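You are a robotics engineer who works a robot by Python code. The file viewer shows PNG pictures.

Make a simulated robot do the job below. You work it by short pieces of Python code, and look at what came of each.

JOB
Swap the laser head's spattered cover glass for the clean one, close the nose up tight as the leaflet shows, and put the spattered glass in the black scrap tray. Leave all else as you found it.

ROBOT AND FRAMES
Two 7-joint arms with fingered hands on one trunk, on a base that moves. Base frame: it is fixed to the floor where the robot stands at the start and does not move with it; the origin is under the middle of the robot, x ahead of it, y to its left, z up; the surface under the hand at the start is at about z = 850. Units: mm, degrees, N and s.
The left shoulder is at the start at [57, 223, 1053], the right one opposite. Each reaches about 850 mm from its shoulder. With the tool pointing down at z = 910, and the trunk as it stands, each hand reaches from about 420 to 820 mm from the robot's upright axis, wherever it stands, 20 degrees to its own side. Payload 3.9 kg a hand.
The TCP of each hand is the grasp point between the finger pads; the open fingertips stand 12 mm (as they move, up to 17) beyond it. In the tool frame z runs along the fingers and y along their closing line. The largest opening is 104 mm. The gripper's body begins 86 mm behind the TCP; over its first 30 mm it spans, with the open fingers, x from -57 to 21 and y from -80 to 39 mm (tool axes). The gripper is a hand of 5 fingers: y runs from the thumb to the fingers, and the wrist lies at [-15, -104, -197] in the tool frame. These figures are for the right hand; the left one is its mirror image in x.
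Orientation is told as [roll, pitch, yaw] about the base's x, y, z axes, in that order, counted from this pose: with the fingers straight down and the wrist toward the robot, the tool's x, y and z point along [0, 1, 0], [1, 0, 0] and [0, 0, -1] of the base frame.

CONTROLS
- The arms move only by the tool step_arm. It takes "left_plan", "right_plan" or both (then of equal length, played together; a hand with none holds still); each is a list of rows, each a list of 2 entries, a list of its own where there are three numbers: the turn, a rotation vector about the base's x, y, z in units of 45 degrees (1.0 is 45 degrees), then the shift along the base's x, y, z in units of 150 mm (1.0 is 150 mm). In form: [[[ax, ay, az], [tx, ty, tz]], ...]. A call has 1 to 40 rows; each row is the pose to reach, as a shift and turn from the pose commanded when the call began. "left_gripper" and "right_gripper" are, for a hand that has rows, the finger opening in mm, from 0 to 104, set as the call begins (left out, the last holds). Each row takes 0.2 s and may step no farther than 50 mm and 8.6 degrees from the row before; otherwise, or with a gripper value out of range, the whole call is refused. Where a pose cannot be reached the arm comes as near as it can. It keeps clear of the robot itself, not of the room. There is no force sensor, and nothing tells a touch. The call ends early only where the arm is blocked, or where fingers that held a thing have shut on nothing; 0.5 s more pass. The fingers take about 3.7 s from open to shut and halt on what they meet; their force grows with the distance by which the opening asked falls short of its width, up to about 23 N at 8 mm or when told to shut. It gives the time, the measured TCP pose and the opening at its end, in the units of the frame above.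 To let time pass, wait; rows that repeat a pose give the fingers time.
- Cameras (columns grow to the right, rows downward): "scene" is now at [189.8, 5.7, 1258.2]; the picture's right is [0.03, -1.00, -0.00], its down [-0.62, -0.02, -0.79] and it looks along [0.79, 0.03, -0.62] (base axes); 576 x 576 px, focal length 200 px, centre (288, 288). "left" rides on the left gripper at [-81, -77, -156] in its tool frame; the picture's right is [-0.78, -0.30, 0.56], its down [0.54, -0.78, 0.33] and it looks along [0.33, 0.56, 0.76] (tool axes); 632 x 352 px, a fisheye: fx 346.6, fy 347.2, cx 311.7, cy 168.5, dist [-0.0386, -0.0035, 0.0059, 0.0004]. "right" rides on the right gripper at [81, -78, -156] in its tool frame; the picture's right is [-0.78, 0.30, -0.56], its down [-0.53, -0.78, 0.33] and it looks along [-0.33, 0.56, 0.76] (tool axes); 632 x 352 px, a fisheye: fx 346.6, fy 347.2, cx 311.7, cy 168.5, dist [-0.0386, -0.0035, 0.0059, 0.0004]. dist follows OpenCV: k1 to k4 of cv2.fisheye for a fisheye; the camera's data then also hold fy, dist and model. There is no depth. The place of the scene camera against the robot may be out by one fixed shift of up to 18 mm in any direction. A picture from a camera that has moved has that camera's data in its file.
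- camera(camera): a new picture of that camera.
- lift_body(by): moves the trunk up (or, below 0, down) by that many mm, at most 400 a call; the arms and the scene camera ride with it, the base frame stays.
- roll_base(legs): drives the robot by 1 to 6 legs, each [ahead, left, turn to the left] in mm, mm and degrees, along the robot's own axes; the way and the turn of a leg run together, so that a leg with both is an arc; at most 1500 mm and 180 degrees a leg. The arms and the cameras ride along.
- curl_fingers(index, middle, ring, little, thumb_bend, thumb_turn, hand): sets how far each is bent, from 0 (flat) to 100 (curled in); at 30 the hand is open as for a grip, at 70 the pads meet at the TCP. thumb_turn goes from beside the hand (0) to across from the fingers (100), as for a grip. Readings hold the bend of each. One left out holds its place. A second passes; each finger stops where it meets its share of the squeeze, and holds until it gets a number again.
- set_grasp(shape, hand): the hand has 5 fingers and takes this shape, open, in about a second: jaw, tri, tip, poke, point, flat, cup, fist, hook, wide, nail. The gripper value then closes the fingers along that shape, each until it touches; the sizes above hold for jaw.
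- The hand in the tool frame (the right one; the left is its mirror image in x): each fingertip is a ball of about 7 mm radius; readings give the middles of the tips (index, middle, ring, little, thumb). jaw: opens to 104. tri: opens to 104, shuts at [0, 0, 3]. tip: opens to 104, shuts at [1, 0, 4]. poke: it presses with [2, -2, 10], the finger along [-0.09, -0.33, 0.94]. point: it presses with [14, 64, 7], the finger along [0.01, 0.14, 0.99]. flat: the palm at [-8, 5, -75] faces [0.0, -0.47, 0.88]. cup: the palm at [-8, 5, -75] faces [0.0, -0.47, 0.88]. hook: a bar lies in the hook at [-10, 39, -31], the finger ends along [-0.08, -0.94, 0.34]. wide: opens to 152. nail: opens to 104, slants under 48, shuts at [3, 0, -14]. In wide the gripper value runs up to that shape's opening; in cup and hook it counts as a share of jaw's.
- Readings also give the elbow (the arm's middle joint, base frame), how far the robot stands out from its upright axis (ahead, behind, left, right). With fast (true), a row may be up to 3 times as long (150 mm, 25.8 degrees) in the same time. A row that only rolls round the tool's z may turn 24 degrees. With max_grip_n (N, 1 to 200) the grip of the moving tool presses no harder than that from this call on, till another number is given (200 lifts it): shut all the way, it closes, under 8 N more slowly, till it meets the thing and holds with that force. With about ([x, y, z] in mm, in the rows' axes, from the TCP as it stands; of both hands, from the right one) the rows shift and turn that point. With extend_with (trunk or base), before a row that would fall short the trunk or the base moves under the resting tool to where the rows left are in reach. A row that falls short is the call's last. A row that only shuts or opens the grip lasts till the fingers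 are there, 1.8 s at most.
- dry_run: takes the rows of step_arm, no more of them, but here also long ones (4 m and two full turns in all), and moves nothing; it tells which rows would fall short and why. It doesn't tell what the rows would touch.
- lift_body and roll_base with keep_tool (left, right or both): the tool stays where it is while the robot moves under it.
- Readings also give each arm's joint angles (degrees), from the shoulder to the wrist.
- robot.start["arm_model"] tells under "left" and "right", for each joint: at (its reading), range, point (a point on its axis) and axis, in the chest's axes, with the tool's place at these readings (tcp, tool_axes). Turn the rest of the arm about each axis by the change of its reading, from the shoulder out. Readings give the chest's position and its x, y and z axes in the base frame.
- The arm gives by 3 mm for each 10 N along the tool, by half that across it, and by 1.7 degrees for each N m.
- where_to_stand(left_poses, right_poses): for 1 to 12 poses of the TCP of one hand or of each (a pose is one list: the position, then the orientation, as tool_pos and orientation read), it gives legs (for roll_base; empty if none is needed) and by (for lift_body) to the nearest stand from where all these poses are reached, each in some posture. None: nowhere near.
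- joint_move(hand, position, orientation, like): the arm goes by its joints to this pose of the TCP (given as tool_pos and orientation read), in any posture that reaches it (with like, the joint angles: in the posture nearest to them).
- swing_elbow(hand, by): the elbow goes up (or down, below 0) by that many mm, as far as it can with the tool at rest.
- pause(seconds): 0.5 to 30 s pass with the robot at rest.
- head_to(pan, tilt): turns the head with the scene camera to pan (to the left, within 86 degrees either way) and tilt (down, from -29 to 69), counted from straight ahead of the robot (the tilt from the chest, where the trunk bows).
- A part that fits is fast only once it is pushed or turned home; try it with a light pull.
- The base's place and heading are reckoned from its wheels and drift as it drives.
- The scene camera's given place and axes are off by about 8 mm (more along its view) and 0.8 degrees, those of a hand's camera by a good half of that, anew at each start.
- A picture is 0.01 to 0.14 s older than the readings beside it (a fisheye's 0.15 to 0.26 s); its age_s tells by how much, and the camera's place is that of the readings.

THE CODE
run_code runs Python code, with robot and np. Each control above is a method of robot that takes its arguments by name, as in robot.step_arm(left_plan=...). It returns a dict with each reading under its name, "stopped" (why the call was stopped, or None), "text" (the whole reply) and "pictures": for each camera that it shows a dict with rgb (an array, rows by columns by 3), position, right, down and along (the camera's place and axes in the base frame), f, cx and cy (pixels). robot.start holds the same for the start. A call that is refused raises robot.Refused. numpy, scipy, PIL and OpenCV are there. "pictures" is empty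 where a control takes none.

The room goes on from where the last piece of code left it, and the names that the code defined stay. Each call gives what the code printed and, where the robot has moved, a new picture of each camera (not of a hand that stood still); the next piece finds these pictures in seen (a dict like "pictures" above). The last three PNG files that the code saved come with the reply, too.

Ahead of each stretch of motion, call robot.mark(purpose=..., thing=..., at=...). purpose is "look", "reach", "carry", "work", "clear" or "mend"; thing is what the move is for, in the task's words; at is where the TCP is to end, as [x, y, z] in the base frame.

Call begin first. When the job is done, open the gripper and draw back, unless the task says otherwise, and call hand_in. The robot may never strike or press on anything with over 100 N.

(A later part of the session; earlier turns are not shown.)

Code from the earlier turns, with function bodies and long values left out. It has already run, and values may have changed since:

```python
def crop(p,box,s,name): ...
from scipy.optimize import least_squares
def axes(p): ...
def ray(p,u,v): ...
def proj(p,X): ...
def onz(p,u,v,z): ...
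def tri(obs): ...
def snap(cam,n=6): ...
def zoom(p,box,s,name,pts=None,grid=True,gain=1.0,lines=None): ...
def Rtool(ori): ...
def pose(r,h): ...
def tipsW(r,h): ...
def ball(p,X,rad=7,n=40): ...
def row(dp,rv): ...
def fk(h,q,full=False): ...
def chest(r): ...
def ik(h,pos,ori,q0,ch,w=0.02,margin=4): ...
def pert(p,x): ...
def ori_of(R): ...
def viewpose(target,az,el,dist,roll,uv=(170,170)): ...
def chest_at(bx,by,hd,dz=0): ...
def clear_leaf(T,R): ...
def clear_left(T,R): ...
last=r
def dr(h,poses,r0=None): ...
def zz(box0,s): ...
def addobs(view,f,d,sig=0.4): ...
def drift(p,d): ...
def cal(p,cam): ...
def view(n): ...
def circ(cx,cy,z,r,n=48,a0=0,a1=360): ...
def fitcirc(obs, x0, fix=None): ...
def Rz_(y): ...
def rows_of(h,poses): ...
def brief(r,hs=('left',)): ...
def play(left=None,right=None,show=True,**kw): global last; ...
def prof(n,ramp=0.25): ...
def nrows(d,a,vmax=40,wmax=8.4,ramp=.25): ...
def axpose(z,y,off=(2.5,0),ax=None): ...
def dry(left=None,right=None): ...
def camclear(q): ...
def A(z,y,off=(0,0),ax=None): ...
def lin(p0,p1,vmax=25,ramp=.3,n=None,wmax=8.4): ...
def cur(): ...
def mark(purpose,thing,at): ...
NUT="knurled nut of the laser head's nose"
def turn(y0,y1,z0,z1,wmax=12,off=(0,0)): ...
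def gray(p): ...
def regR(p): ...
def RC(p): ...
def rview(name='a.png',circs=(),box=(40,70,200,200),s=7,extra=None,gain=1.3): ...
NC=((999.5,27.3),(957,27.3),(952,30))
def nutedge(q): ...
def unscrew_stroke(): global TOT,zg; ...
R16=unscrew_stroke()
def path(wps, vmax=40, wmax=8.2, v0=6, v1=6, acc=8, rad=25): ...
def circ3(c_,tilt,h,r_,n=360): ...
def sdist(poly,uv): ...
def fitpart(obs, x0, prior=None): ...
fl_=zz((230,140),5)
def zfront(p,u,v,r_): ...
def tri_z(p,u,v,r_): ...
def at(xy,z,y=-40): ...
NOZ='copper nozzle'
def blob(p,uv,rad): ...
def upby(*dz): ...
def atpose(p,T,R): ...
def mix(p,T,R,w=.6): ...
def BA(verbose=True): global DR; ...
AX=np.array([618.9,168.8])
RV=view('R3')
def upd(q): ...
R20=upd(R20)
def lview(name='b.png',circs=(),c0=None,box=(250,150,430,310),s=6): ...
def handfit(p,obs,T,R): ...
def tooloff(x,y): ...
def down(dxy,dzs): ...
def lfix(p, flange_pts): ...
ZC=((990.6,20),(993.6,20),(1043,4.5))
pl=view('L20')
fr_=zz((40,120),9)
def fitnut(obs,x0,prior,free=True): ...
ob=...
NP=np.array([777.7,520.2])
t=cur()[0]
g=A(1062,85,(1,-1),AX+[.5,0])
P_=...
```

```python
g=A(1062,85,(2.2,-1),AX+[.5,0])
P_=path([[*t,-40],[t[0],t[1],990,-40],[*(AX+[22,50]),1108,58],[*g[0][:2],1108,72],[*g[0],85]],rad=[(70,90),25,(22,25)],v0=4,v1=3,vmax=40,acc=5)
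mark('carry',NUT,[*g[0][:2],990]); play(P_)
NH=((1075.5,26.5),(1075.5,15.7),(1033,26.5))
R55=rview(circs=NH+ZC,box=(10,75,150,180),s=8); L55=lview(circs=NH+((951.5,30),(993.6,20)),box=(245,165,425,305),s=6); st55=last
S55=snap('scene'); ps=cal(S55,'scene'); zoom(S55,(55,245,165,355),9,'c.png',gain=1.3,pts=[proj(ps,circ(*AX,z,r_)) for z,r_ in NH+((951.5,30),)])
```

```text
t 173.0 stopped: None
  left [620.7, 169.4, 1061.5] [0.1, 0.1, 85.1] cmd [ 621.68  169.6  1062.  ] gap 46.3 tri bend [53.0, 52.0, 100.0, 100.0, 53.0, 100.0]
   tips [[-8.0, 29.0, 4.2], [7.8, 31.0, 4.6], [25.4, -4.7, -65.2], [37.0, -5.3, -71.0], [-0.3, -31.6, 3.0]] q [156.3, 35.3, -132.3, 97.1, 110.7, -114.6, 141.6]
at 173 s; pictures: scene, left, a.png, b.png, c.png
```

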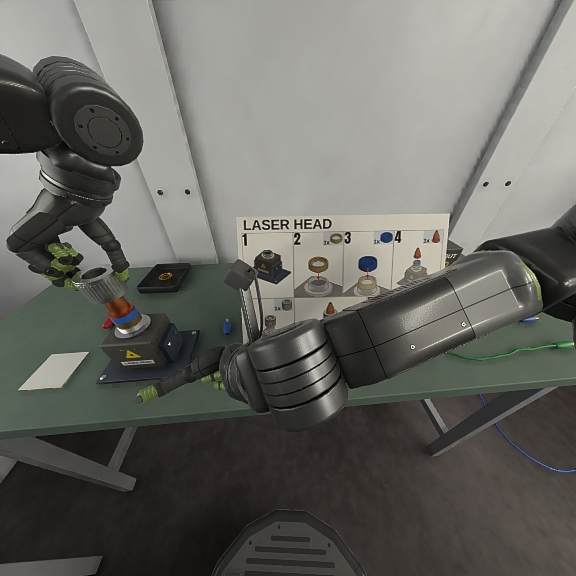

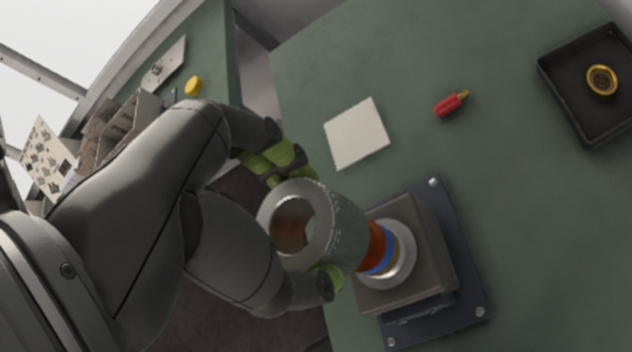

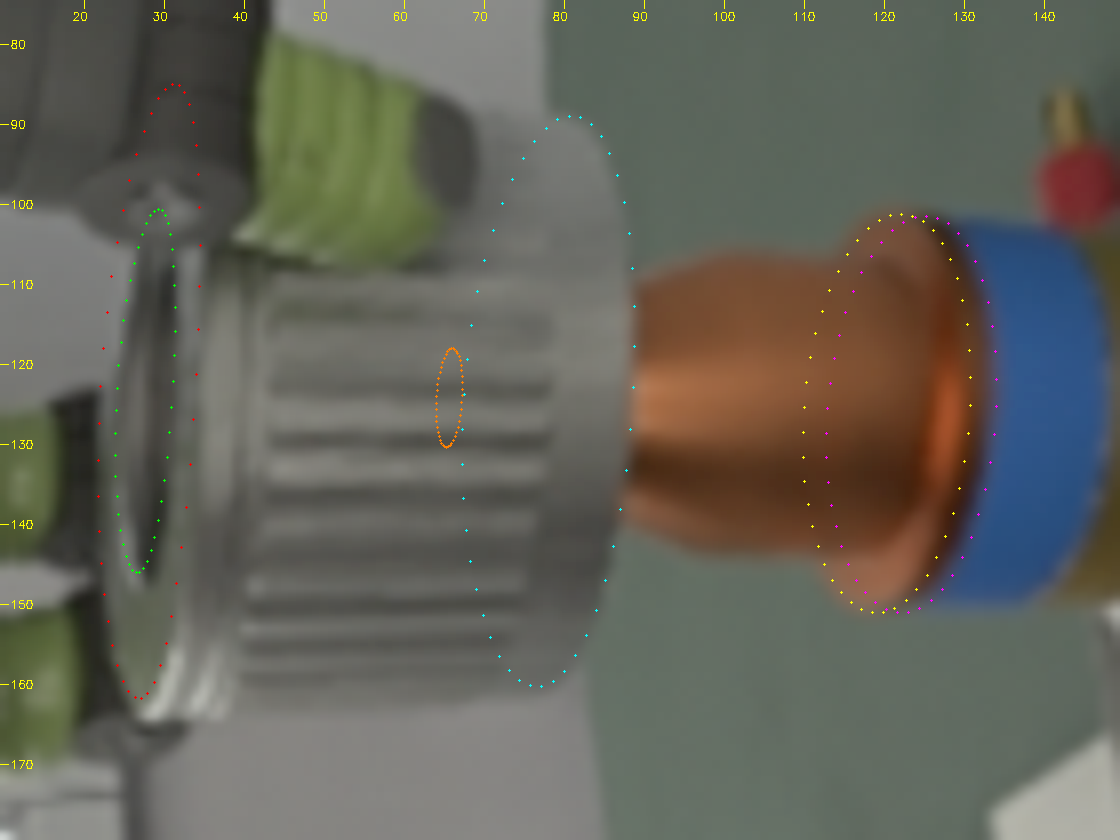

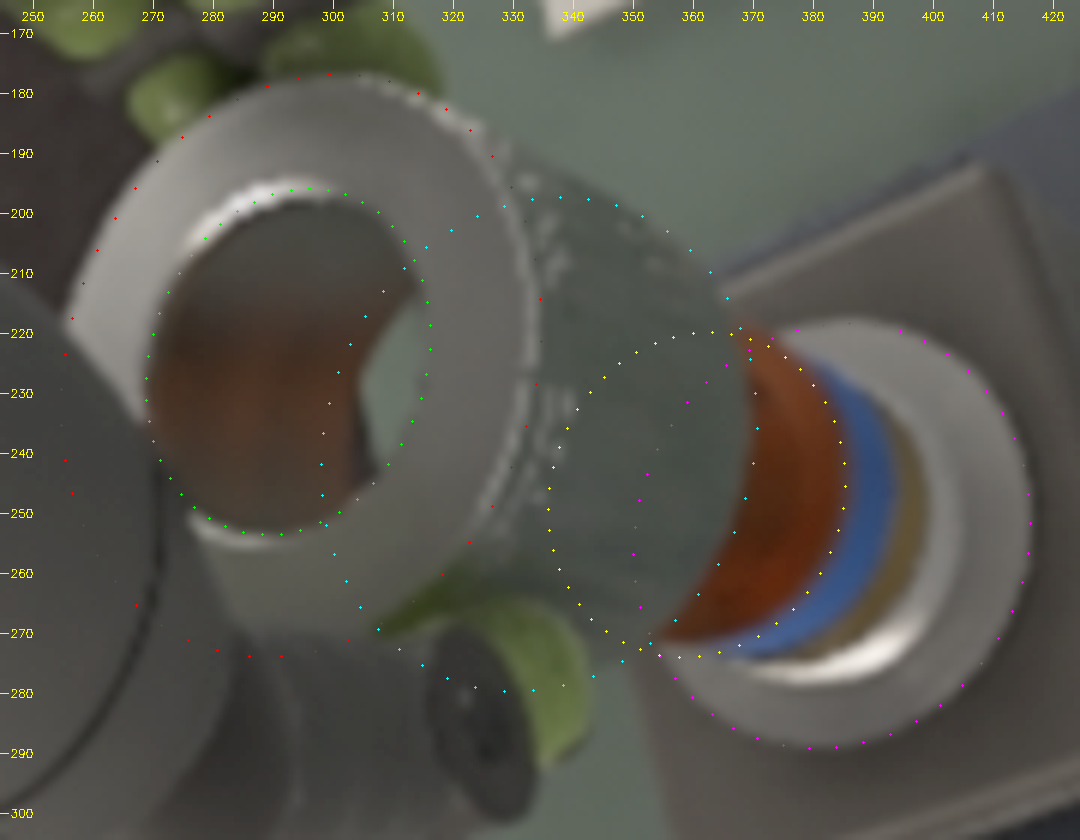

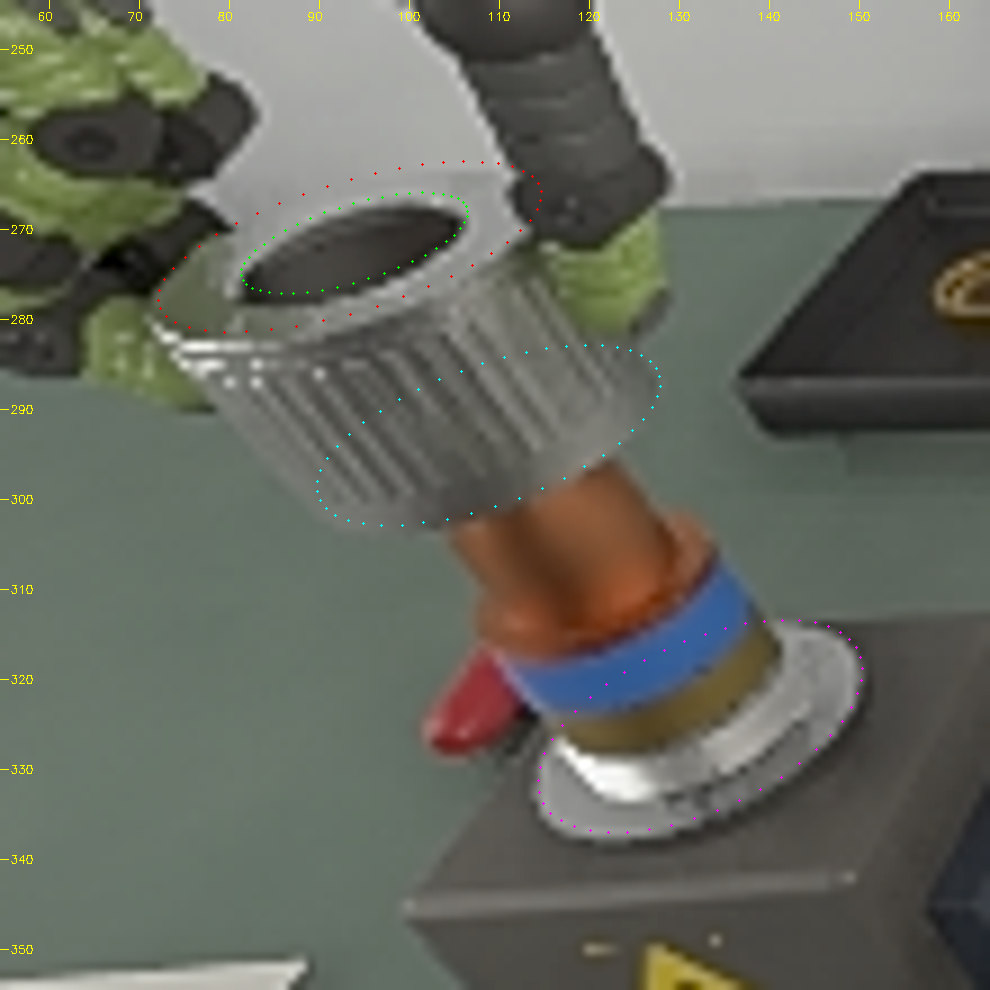

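```python
play(down((.6,-.2),(5,13,22,30,36,41,46,50)))
NH=((1025.5,26.5),(1025.5,15.7),(983,26.5))
R56=rview(circs=NH+ZC[2:],box=(50,75,190,180),s=8); L56=lview(circs=NH+((951.5,30),(1043,4.5)),box=(245,165,425,305),s=6); st56=last
```

```text
t 175.0 stopped: None
  left [621.6, 169.2, 1012.7] [0.0, 0.1, 85.0] cmd [ 622.28  169.4  1012.  ] gap 46.3 tri bend [53.0, 52.0, 100.0, 100.0, 53.0, 100.0]
   tips [[-8.0, 29.0, 4.2], [7.8, 31.0, 4.6], [25.4, -4.7, -65.2], [37.0, -5.3, -71.0], [-1.1, -32.2, 3.3]] q [153.2, 36.5, -134.5, 102.3, 109.2, -109.2, 146.4]
at 175 s; pictures: scene, left, a.png, b.png
```

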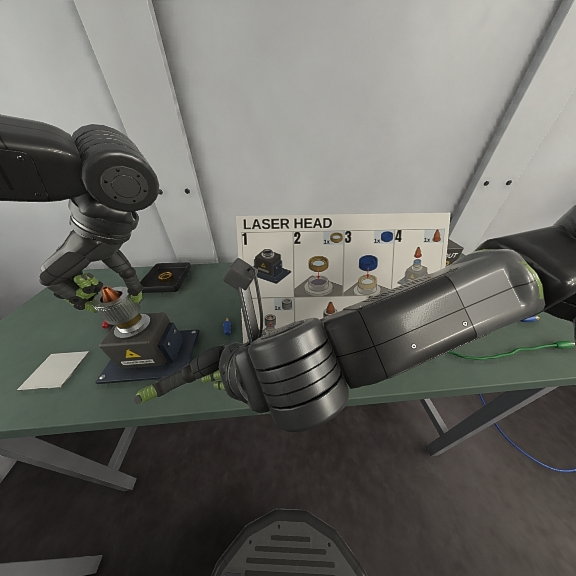

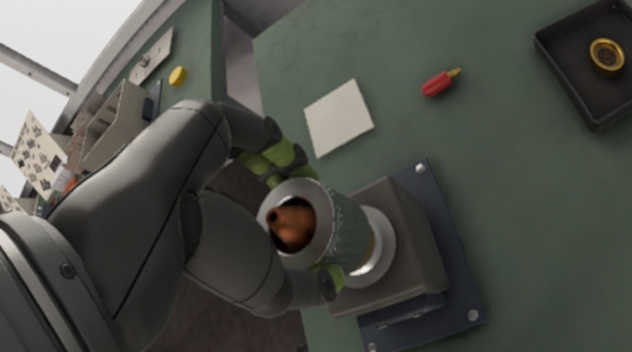

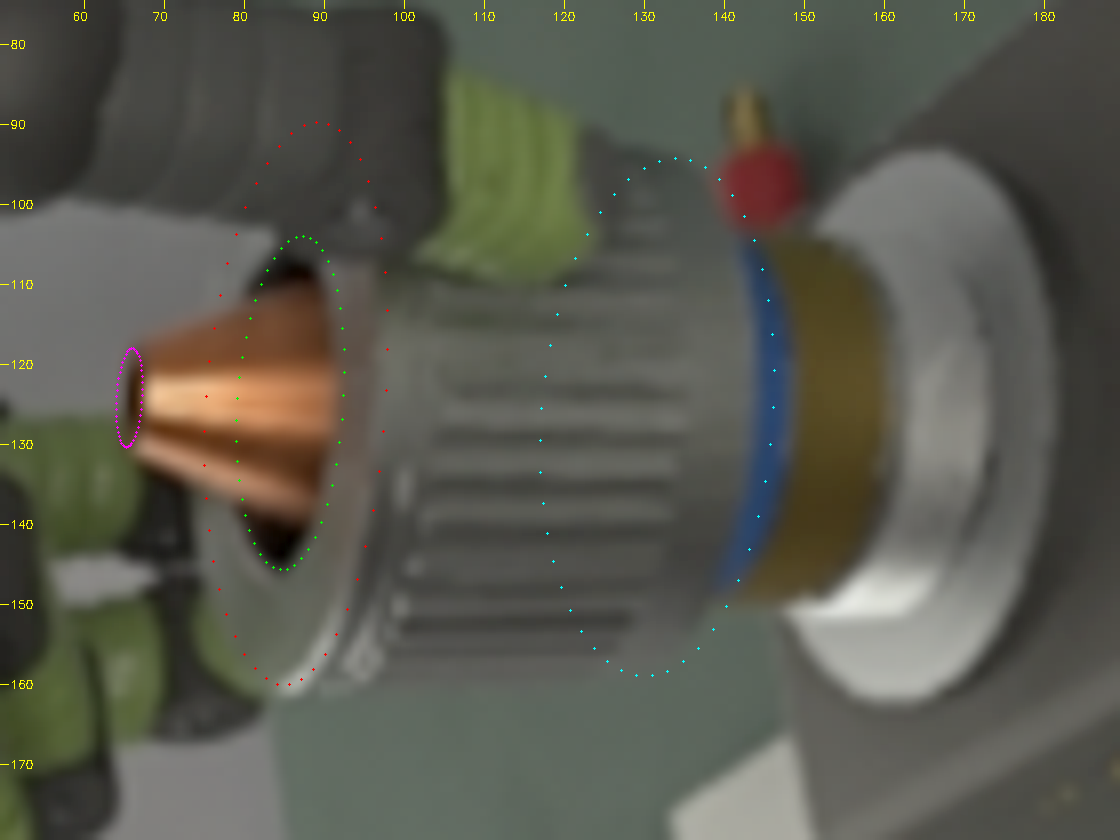

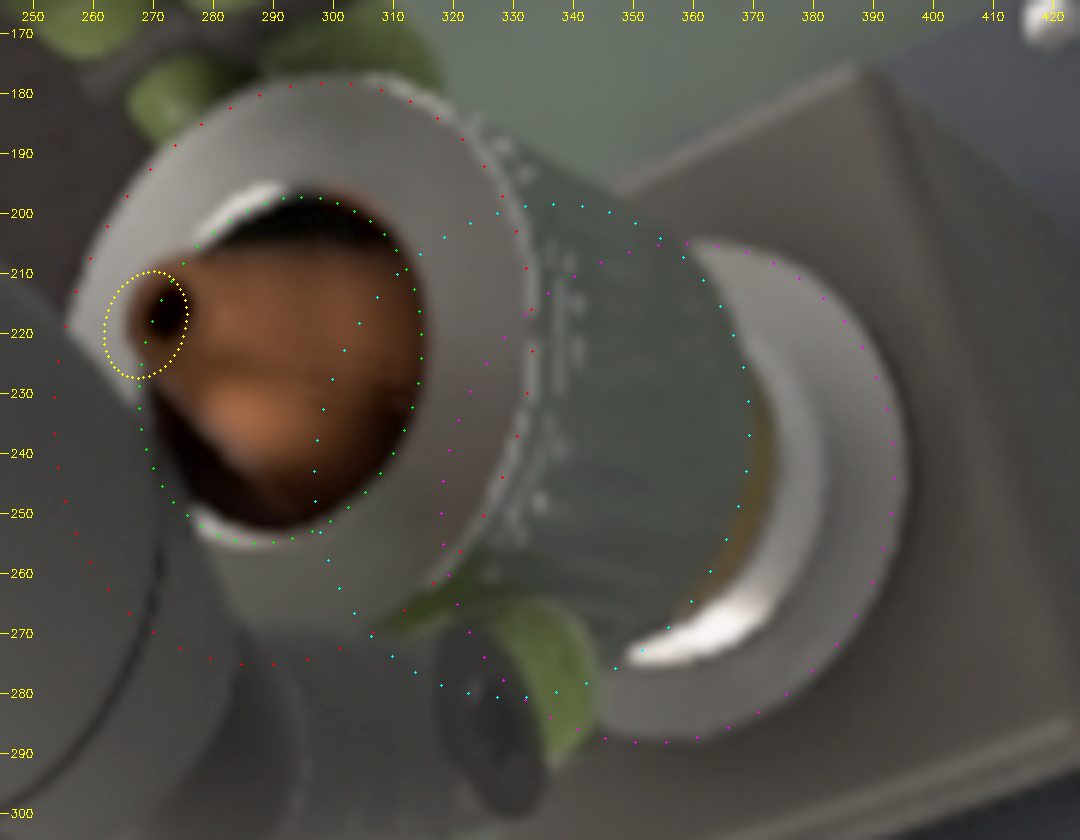

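```python
play(down((.1,0),(3,7,10,13,16,19,21.5,23,24.5)))
R57=rview(circs=NC+ZC[2:]); L57=lview(circs=((1003.8,26.5),(1003.8,15.7),(951.5,30),(1043,4.5)),box=(225,165,405,305),s=6); st57=last; print(nutedge(R57))
zoom(R16,(40,70,200,200),7,'c.png',gain=1.3,pts=[proj(RV,circ(*AX,z,r_)) for z,r_ in NC+ZC[2:]])
```

```text
t 176.8 stopped: None
  left [621.4, 167.6, 990.8] [0.0, 0.0, 85.0] cmd [622.38 169.4  987.5 ] gap 46.1 tri bend [53.0, 52.0, 100.0, 100.0, 53.0, 100.0]
   tips [[-8.0, 29.0, 4.2], [7.8, 30.6, 4.1], [25.4, -4.7, -65.2], [37.0, -5.3, -71.0], [0.1, -31.4, 3.1]] q [151.3, 37.1, -135.0, 104.2, 107.9, -107.2, 148.6]
123.66807497154645
at 177 s; pictures: scene, left, a.png, b.png, c.png
```

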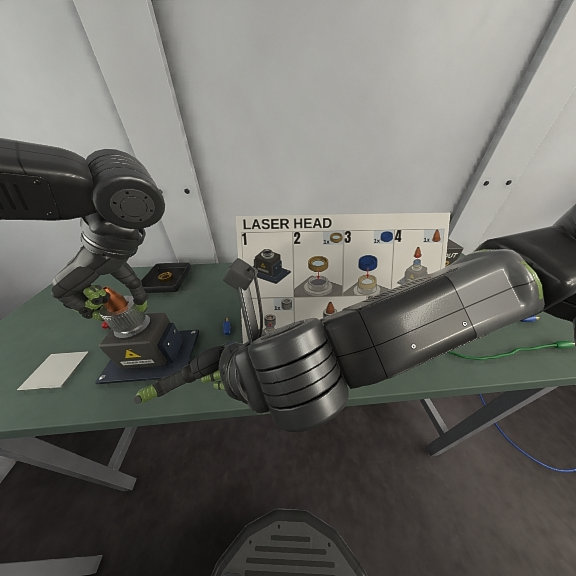

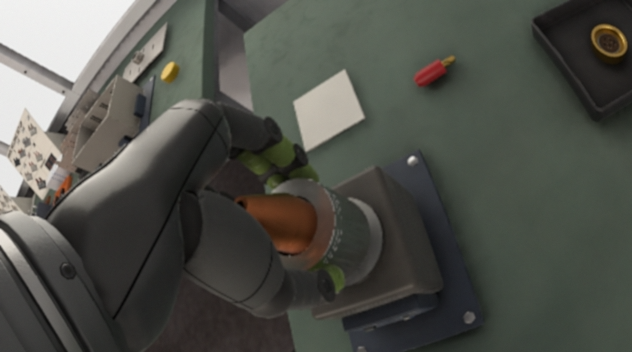

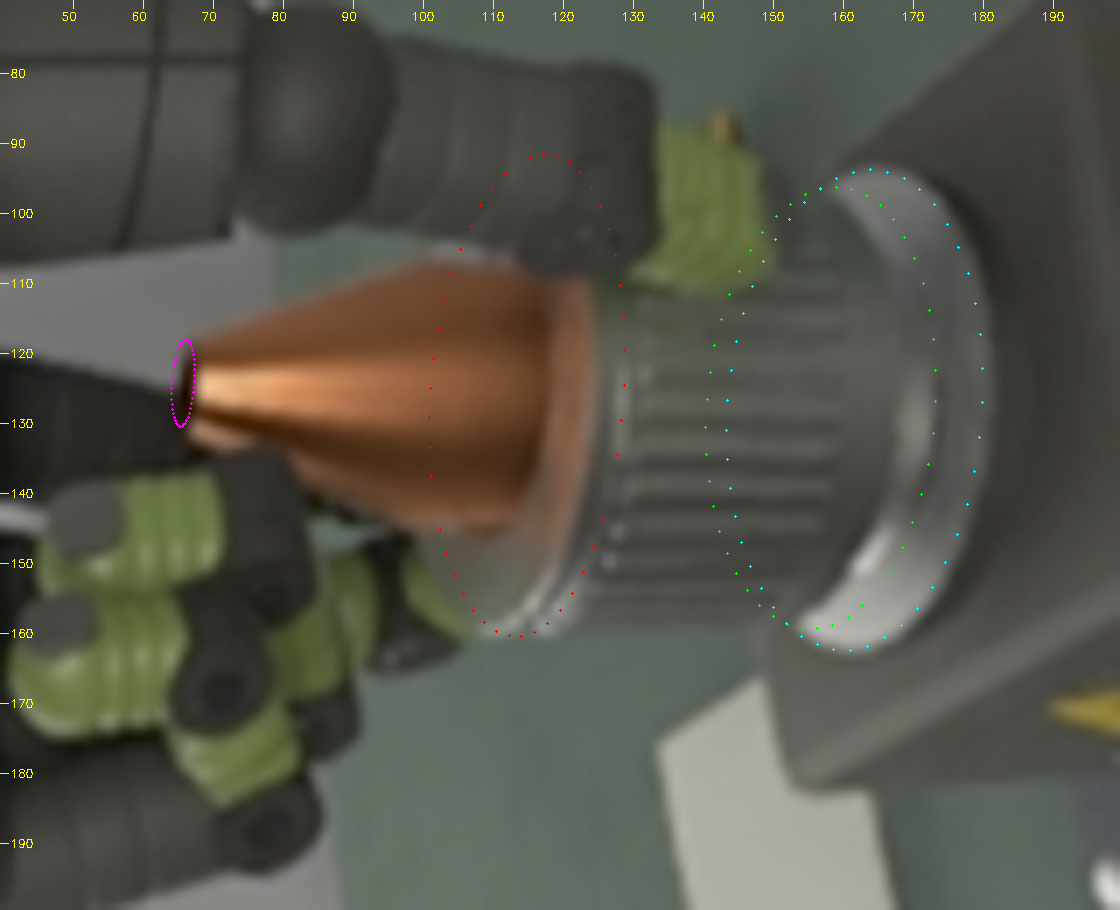

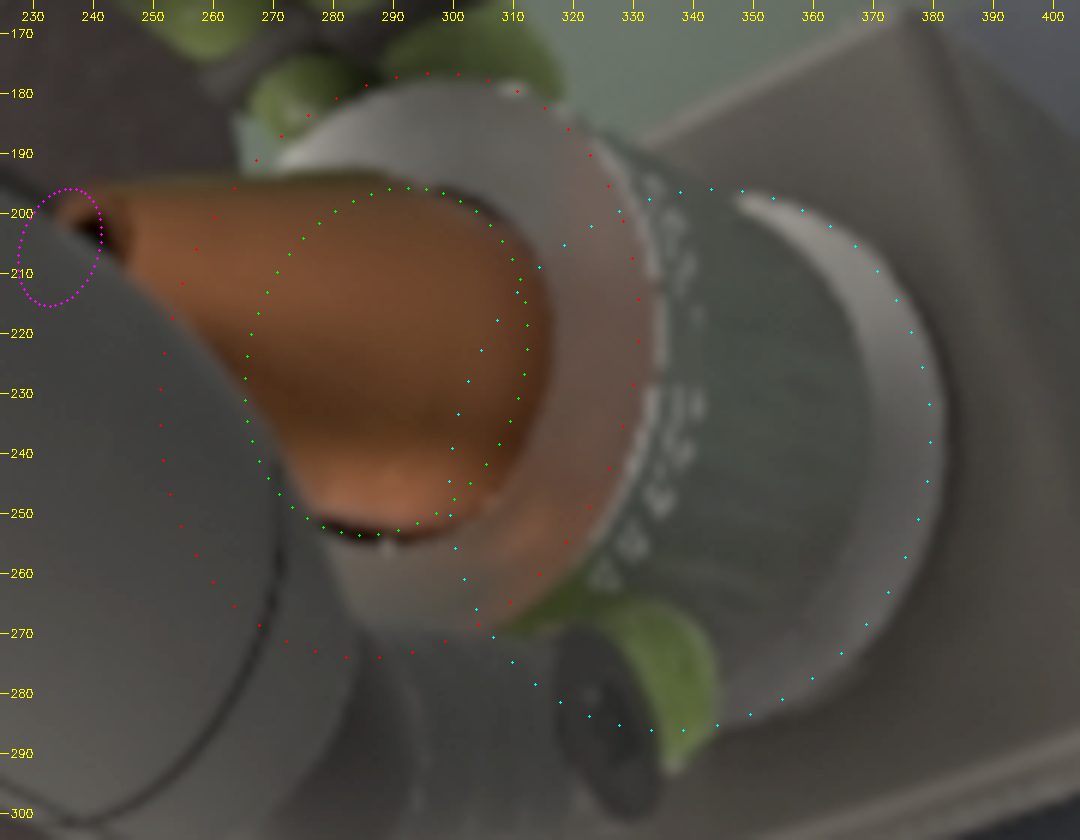

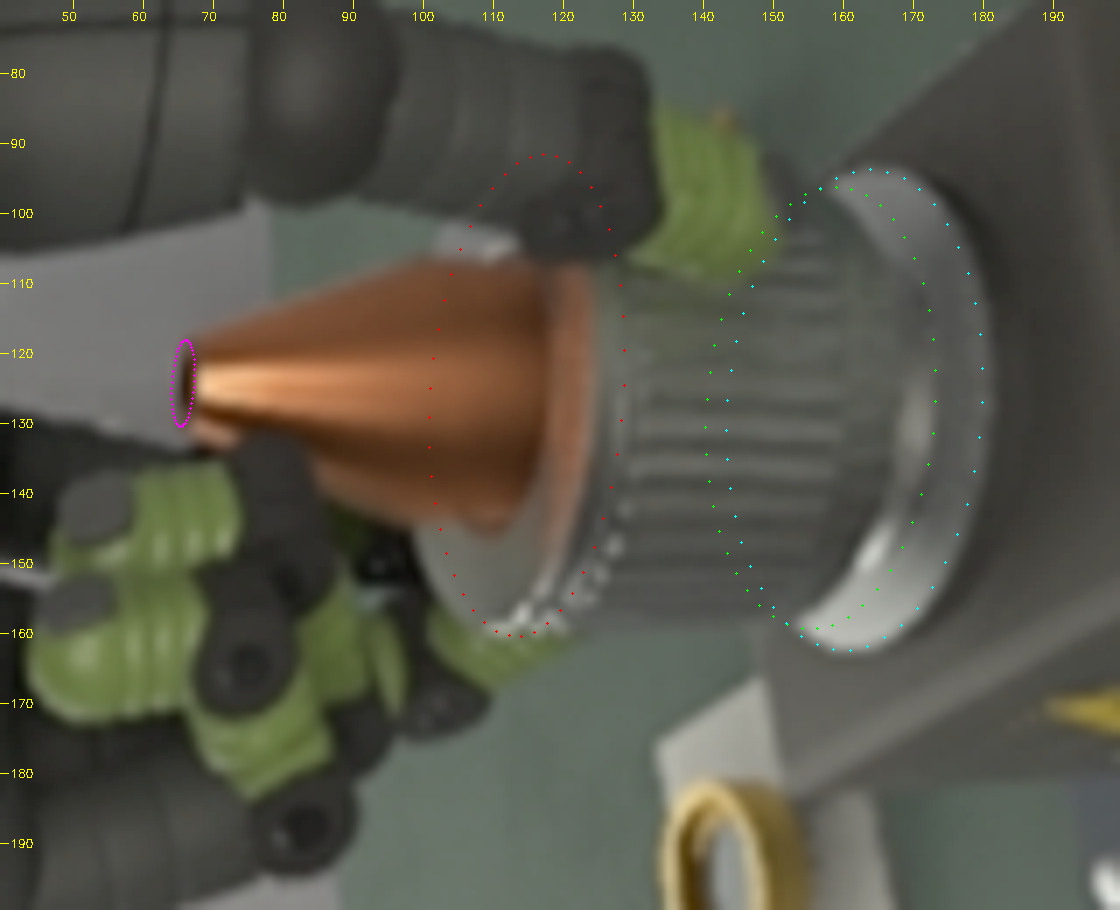

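```python
P_=turn(85,-105,987.8,987.3,wmax=8.4,off=(2.5,-.6)); print(len(P_),dry(P_))
mark('work',NUT,P_[-1][0]); play(P_); TIN=190
R58=rview(circs=NC+ZC[2:]); L58=lview(box=(225,165,405,305),s=6); st58=last
```

```text
27 every row is in reach
t 182.6 stopped: None
  left [615.1, 168.4, 991.0] [-0.1, -0.1, -104.9] cmd [616.33 168.87 987.3 ] gap 46.3 tri bend [53.0, 52.0, 100.0, 100.0, 53.0, 100.0]
   tips [[-8.7, 28.4, 4.4], [9.9, 29.5, 3.8], [25.4, -4.7, -65.2], [37.0, -5.3, -71.0], [0.1, -31.4, 3.1]] q [132.6, 69.2, -108.4, 94.6, 134.8, -83.4, -60.2]
at 183 s; pictures: scene, left, a.png, b.png
```

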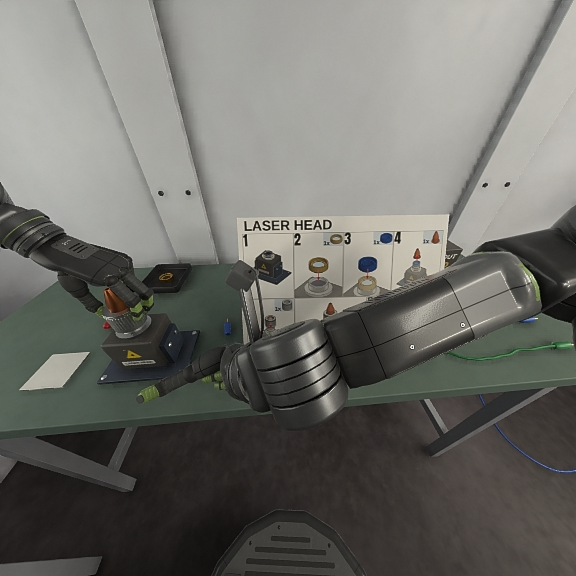

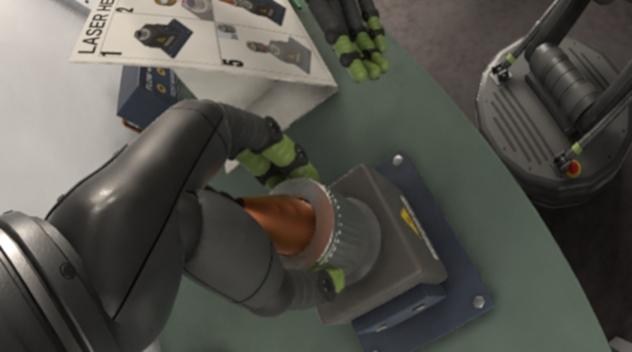

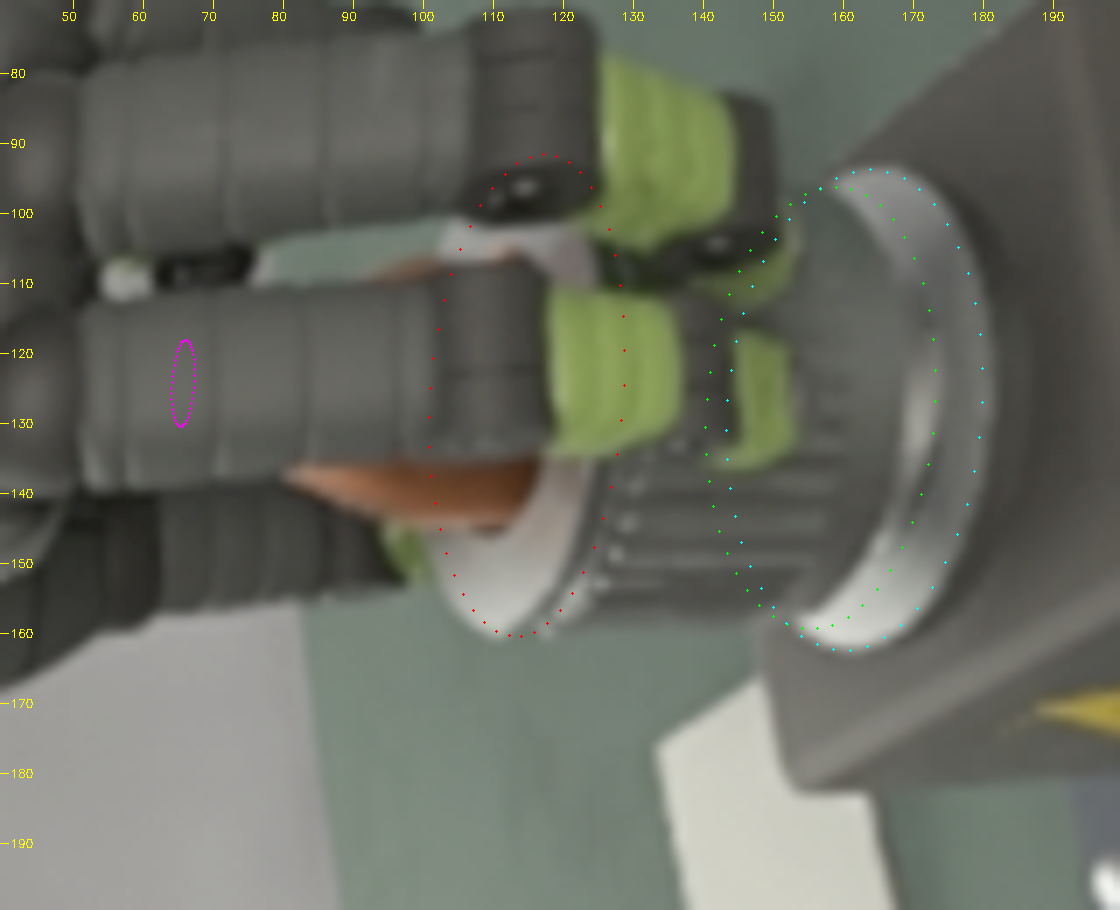

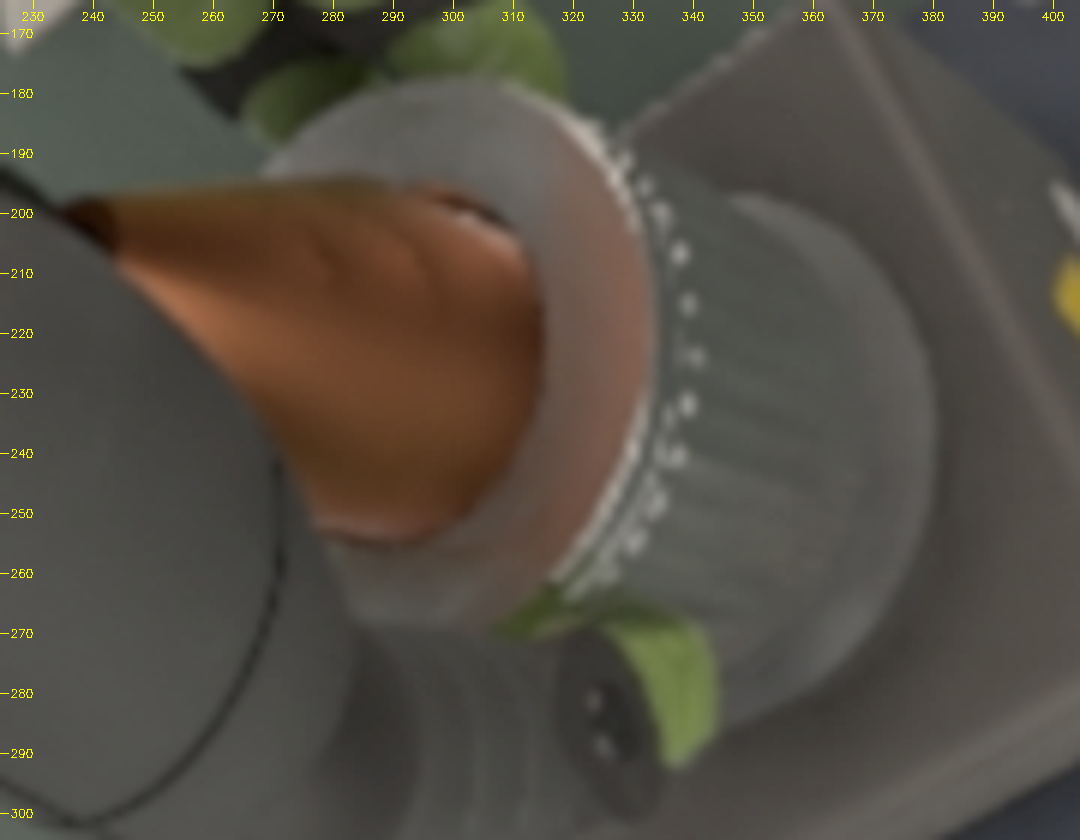

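```python
def regrip(z,y1=95):
    mark('reach',NUT,A(z,y1)[0])
    play([cur()],left_gripper=66,max_grip_n=200,show=False); assert last['left_finger_gap']>60
    t=cur()[0]; y0=ori_of(cur()[1])[2]; T=A(z,y1,(0,-.3))[0]
    n=nrows(0,y1-y0,wmax=20,ramp=.15)
    play([(t+(T-t)*s_,Rz_(y0+(y1-y0)*s_)) for s_ in prof(n,.15)],show=False)
    q=rview(circs=NC+ZC[2:]); print('turned in',TIN,'edge',round(nutedge(q),2)); return q
R59=regrip(988.5); brief(last)
```

```text
turned in 190 edge 124.47
t 187.7 stopped: None
  left [618.9, 168.7, 989.3] [-0.2, 0.0, 95.1] cmd [618.87 169.1  988.5 ] gap 65.8 tri bend [45.0, 45.0, 95.0, 96.0, 44.0, 99.0]
   tips [[-8.9, 39.7, 4.1], [9.4, 39.8, 3.9], [25.0, -7.2, -54.9], [35.9, -7.8, -61.8], [-0.5, -40.7, 2.8]] q [145.1, 39.1, -128.4, 100.9, 109.4, -114.1, 158.5]
at 188 s; pictures: scene, left, a.png
```

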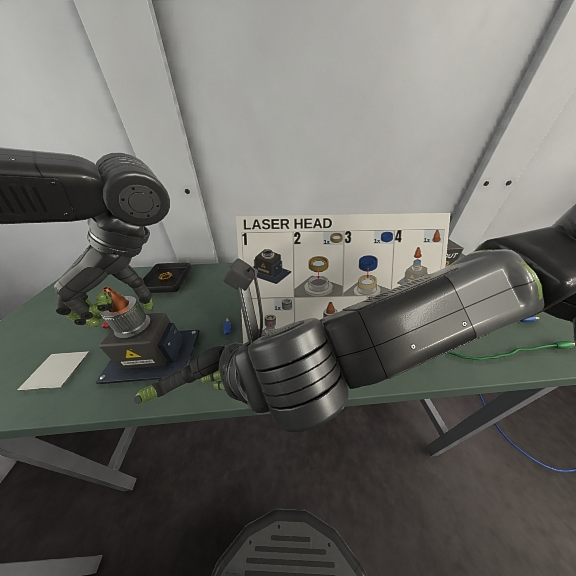

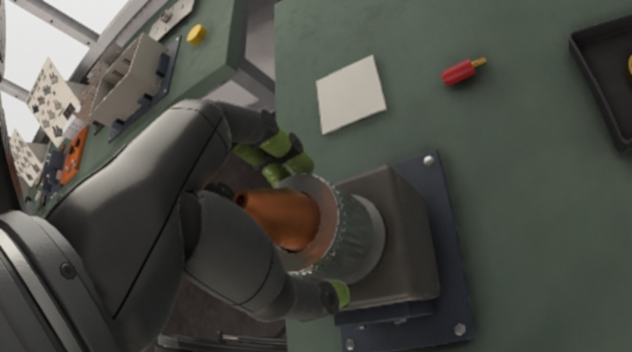

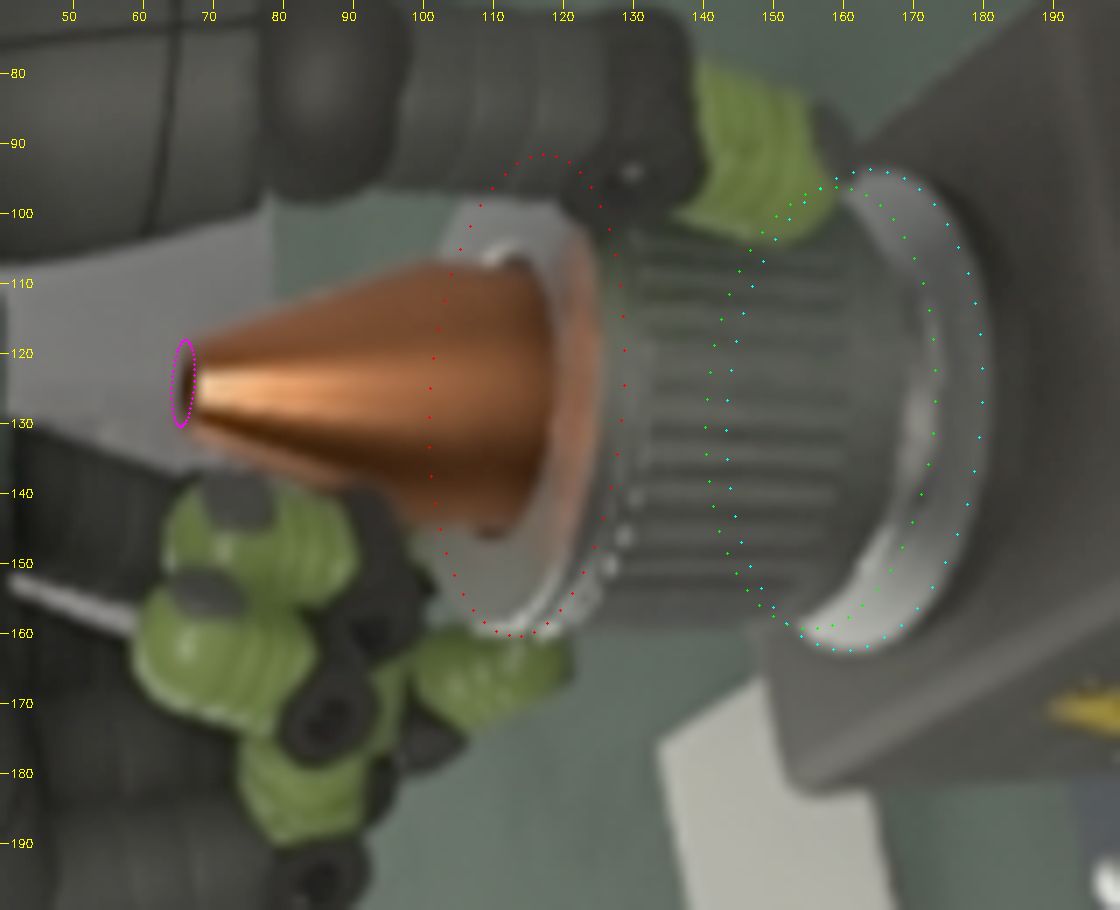

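```python
zg=988.5
def screw(y0=95,y1=-105,w=14):
    global TIN,zg
    play([cur()],left_gripper=30,show=False)
    dz=1.35*(y0-y1)/360
    P_=turn(y0,y1,zg,zg-dz-.5,wmax=w,off=(0,-.3)); mark('work',NUT,P_[-1][0]); r=play(P_); TIN+=y0-y1; zg-=dz
    return r
for i in range(3):
    r=screw()
    if r['stopped'] or abs(r['left_orientation'][2]+105)>.8: break
    R60=regrip(zg)
```

```text
t 193.0 stopped: None
  left [617.8, 168.3, 987.0] [0.2, -0.2, -105.0] cmd [618.82 168.51 987.25] gap 41.4 tri bend [53.0, 53.0, 100.0, 100.0, 55.0, 100.0]
   tips [[-9.4, 28.6, 4.1], [8.8, 29.8, 3.1], [25.2, -4.3, -65.3], [37.0, -4.7, -69.3], [0.2, -32.1, 3.8]] q [133.3, 68.9, -109.5, 94.2, 135.2, -83.1, -61.2]
turned in 390 edge 125.48
t 202.8 stopped: None
  left [617.4, 168.5, 986.8] [0.3, -0.1, -105.0] cmd [618.82 168.51 986.5 ] gap 41.1 tri bend [53.0, 53.0, 100.0, 100.0, 55.0, 100.0]
   tips [[-9.4, 28.4, 3.2], [8.2, 29.0, 3.2], [25.3, -4.5, -64.5], [37.1, -4.8, -69.7], [-0.8, -31.4, 2.7]] q [132.4, 68.8, -108.5, 94.2, 134.8, -83.1, -61.0]
turned in 590 edge 126.51
t 212.4 stopped: None
  left [618.9, 167.8, 987.0] [0.1, -0.4, -105.0] cmd [618.82 168.51 985.75] gap 41.5 tri bend [53.0, 53.0, 100.0, 100.0, 55.0, 100.0]
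   tips [[-10.6, 29.1, 4.8], [9.1, 28.8, 3.5], [25.7, -5.0, -66.1], [37.3, -6.2, -70.0], [-0.1, -32.5, 3.0]] q [133.7, 68.8, -110.3, 94.2, 135.5, -82.8, -61.4]
turned in 790 edge 127.48
at 217 s; pictures: scene, a.png
```

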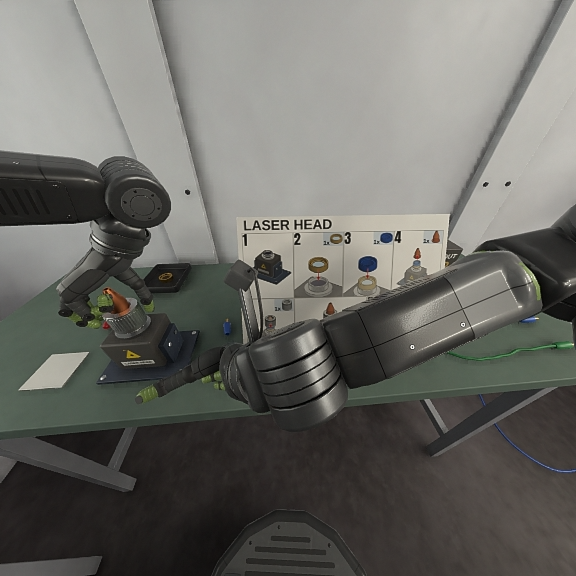

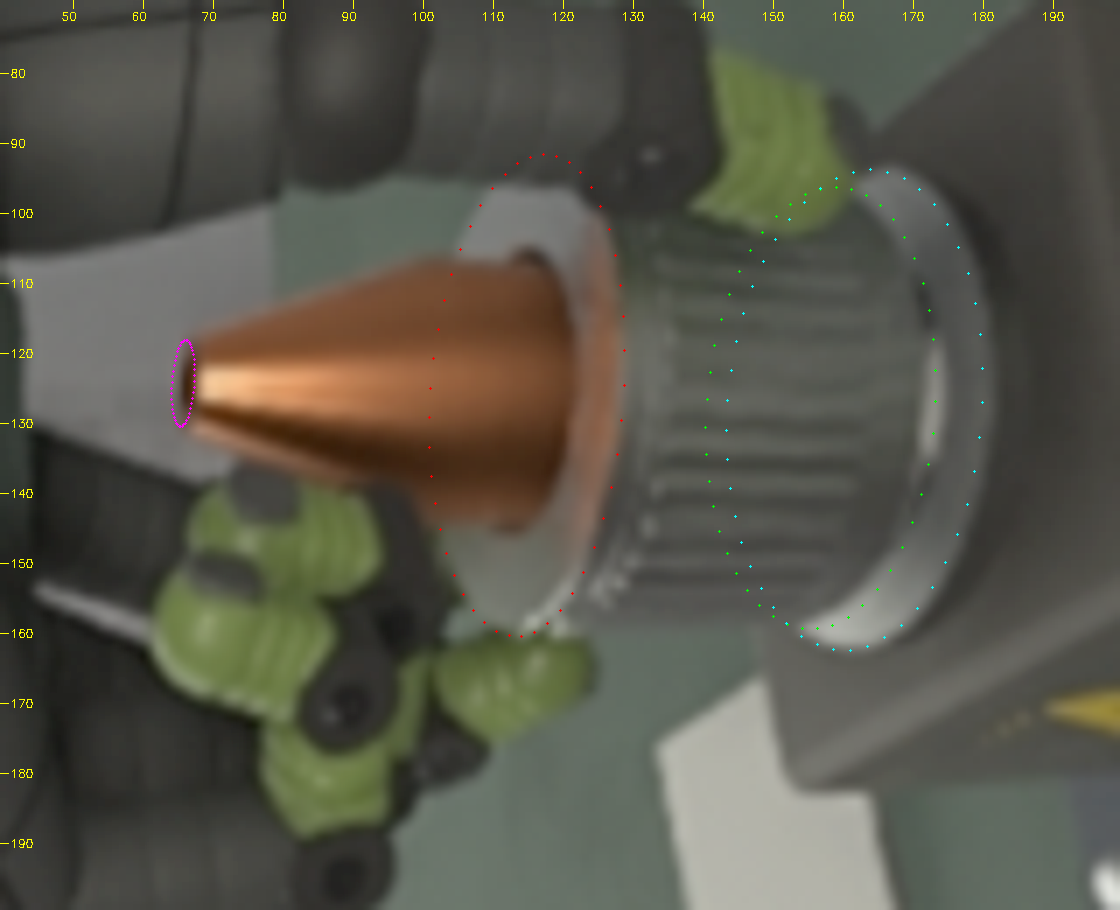

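```python
play([cur()],left_gripper=30)
K=[(95,rview(),lview(box=(225,165,405,305)))]
def more(y0,y1,w=10):
    global TIN,zg
    P_=turn(y0,y1,zg,zg-1.5*(y0-y1)/360,wmax=w,off=(0,-.3)); zg-=1.5*(y0-y1)/360; TIN+=y0-y1
    mark('work',NUT,P_[-1][0]); r=play(P_)
    q=rview(circs=NC+ZC[2:]); K.append((y1,q,lview(box=(225,165,405,305)))); print('in',TIN,'edge',round(nutedge(q),2),'lag',r['left_orientation'][2]-y1); return r
r=more(95,-5,12)
```

```text
t 218.3 stopped: None
  left [618.1, 169.7, 985.3] [0.1, 0.2, 95.1] cmd [618.87 169.1  986.25] gap 42.7 tri bend [53.0, 53.0, 99.0, 100.0, 55.0, 100.0]
   tips [[-8.3, 29.9, 4.4], [8.7, 29.3, 3.2], [24.5, -6.8, -60.9], [35.7, -6.7, -67.4], [0.3, -31.5, 3.1]] q [144.9, 39.0, -128.9, 101.0, 109.5, -113.3, 158.4]
t 220.9 stopped: None
  left [620.5, 169.7, 985.7] [-0.2, 0.1, -5.2] cmd [619.2  168.77 985.83] gap 42.0 tri bend [52.0, 54.0, 100.0, 100.0, 55.0, 100.0]
   tips [[-8.3, 29.9, 4.4], [9.2, 29.5, 3.9], [25.0, -5.3, -65.1], [37.8, -6.0, -69.8], [-1.1, -31.3, 2.9]] q [148.2, 72.1, -116.5, 126.5, 79.7, -82.3, 65.5]
in 890 edge 127.7 lag -0.20000000000000018
at 221 s; pictures: scene, left, a.png, b.png
```

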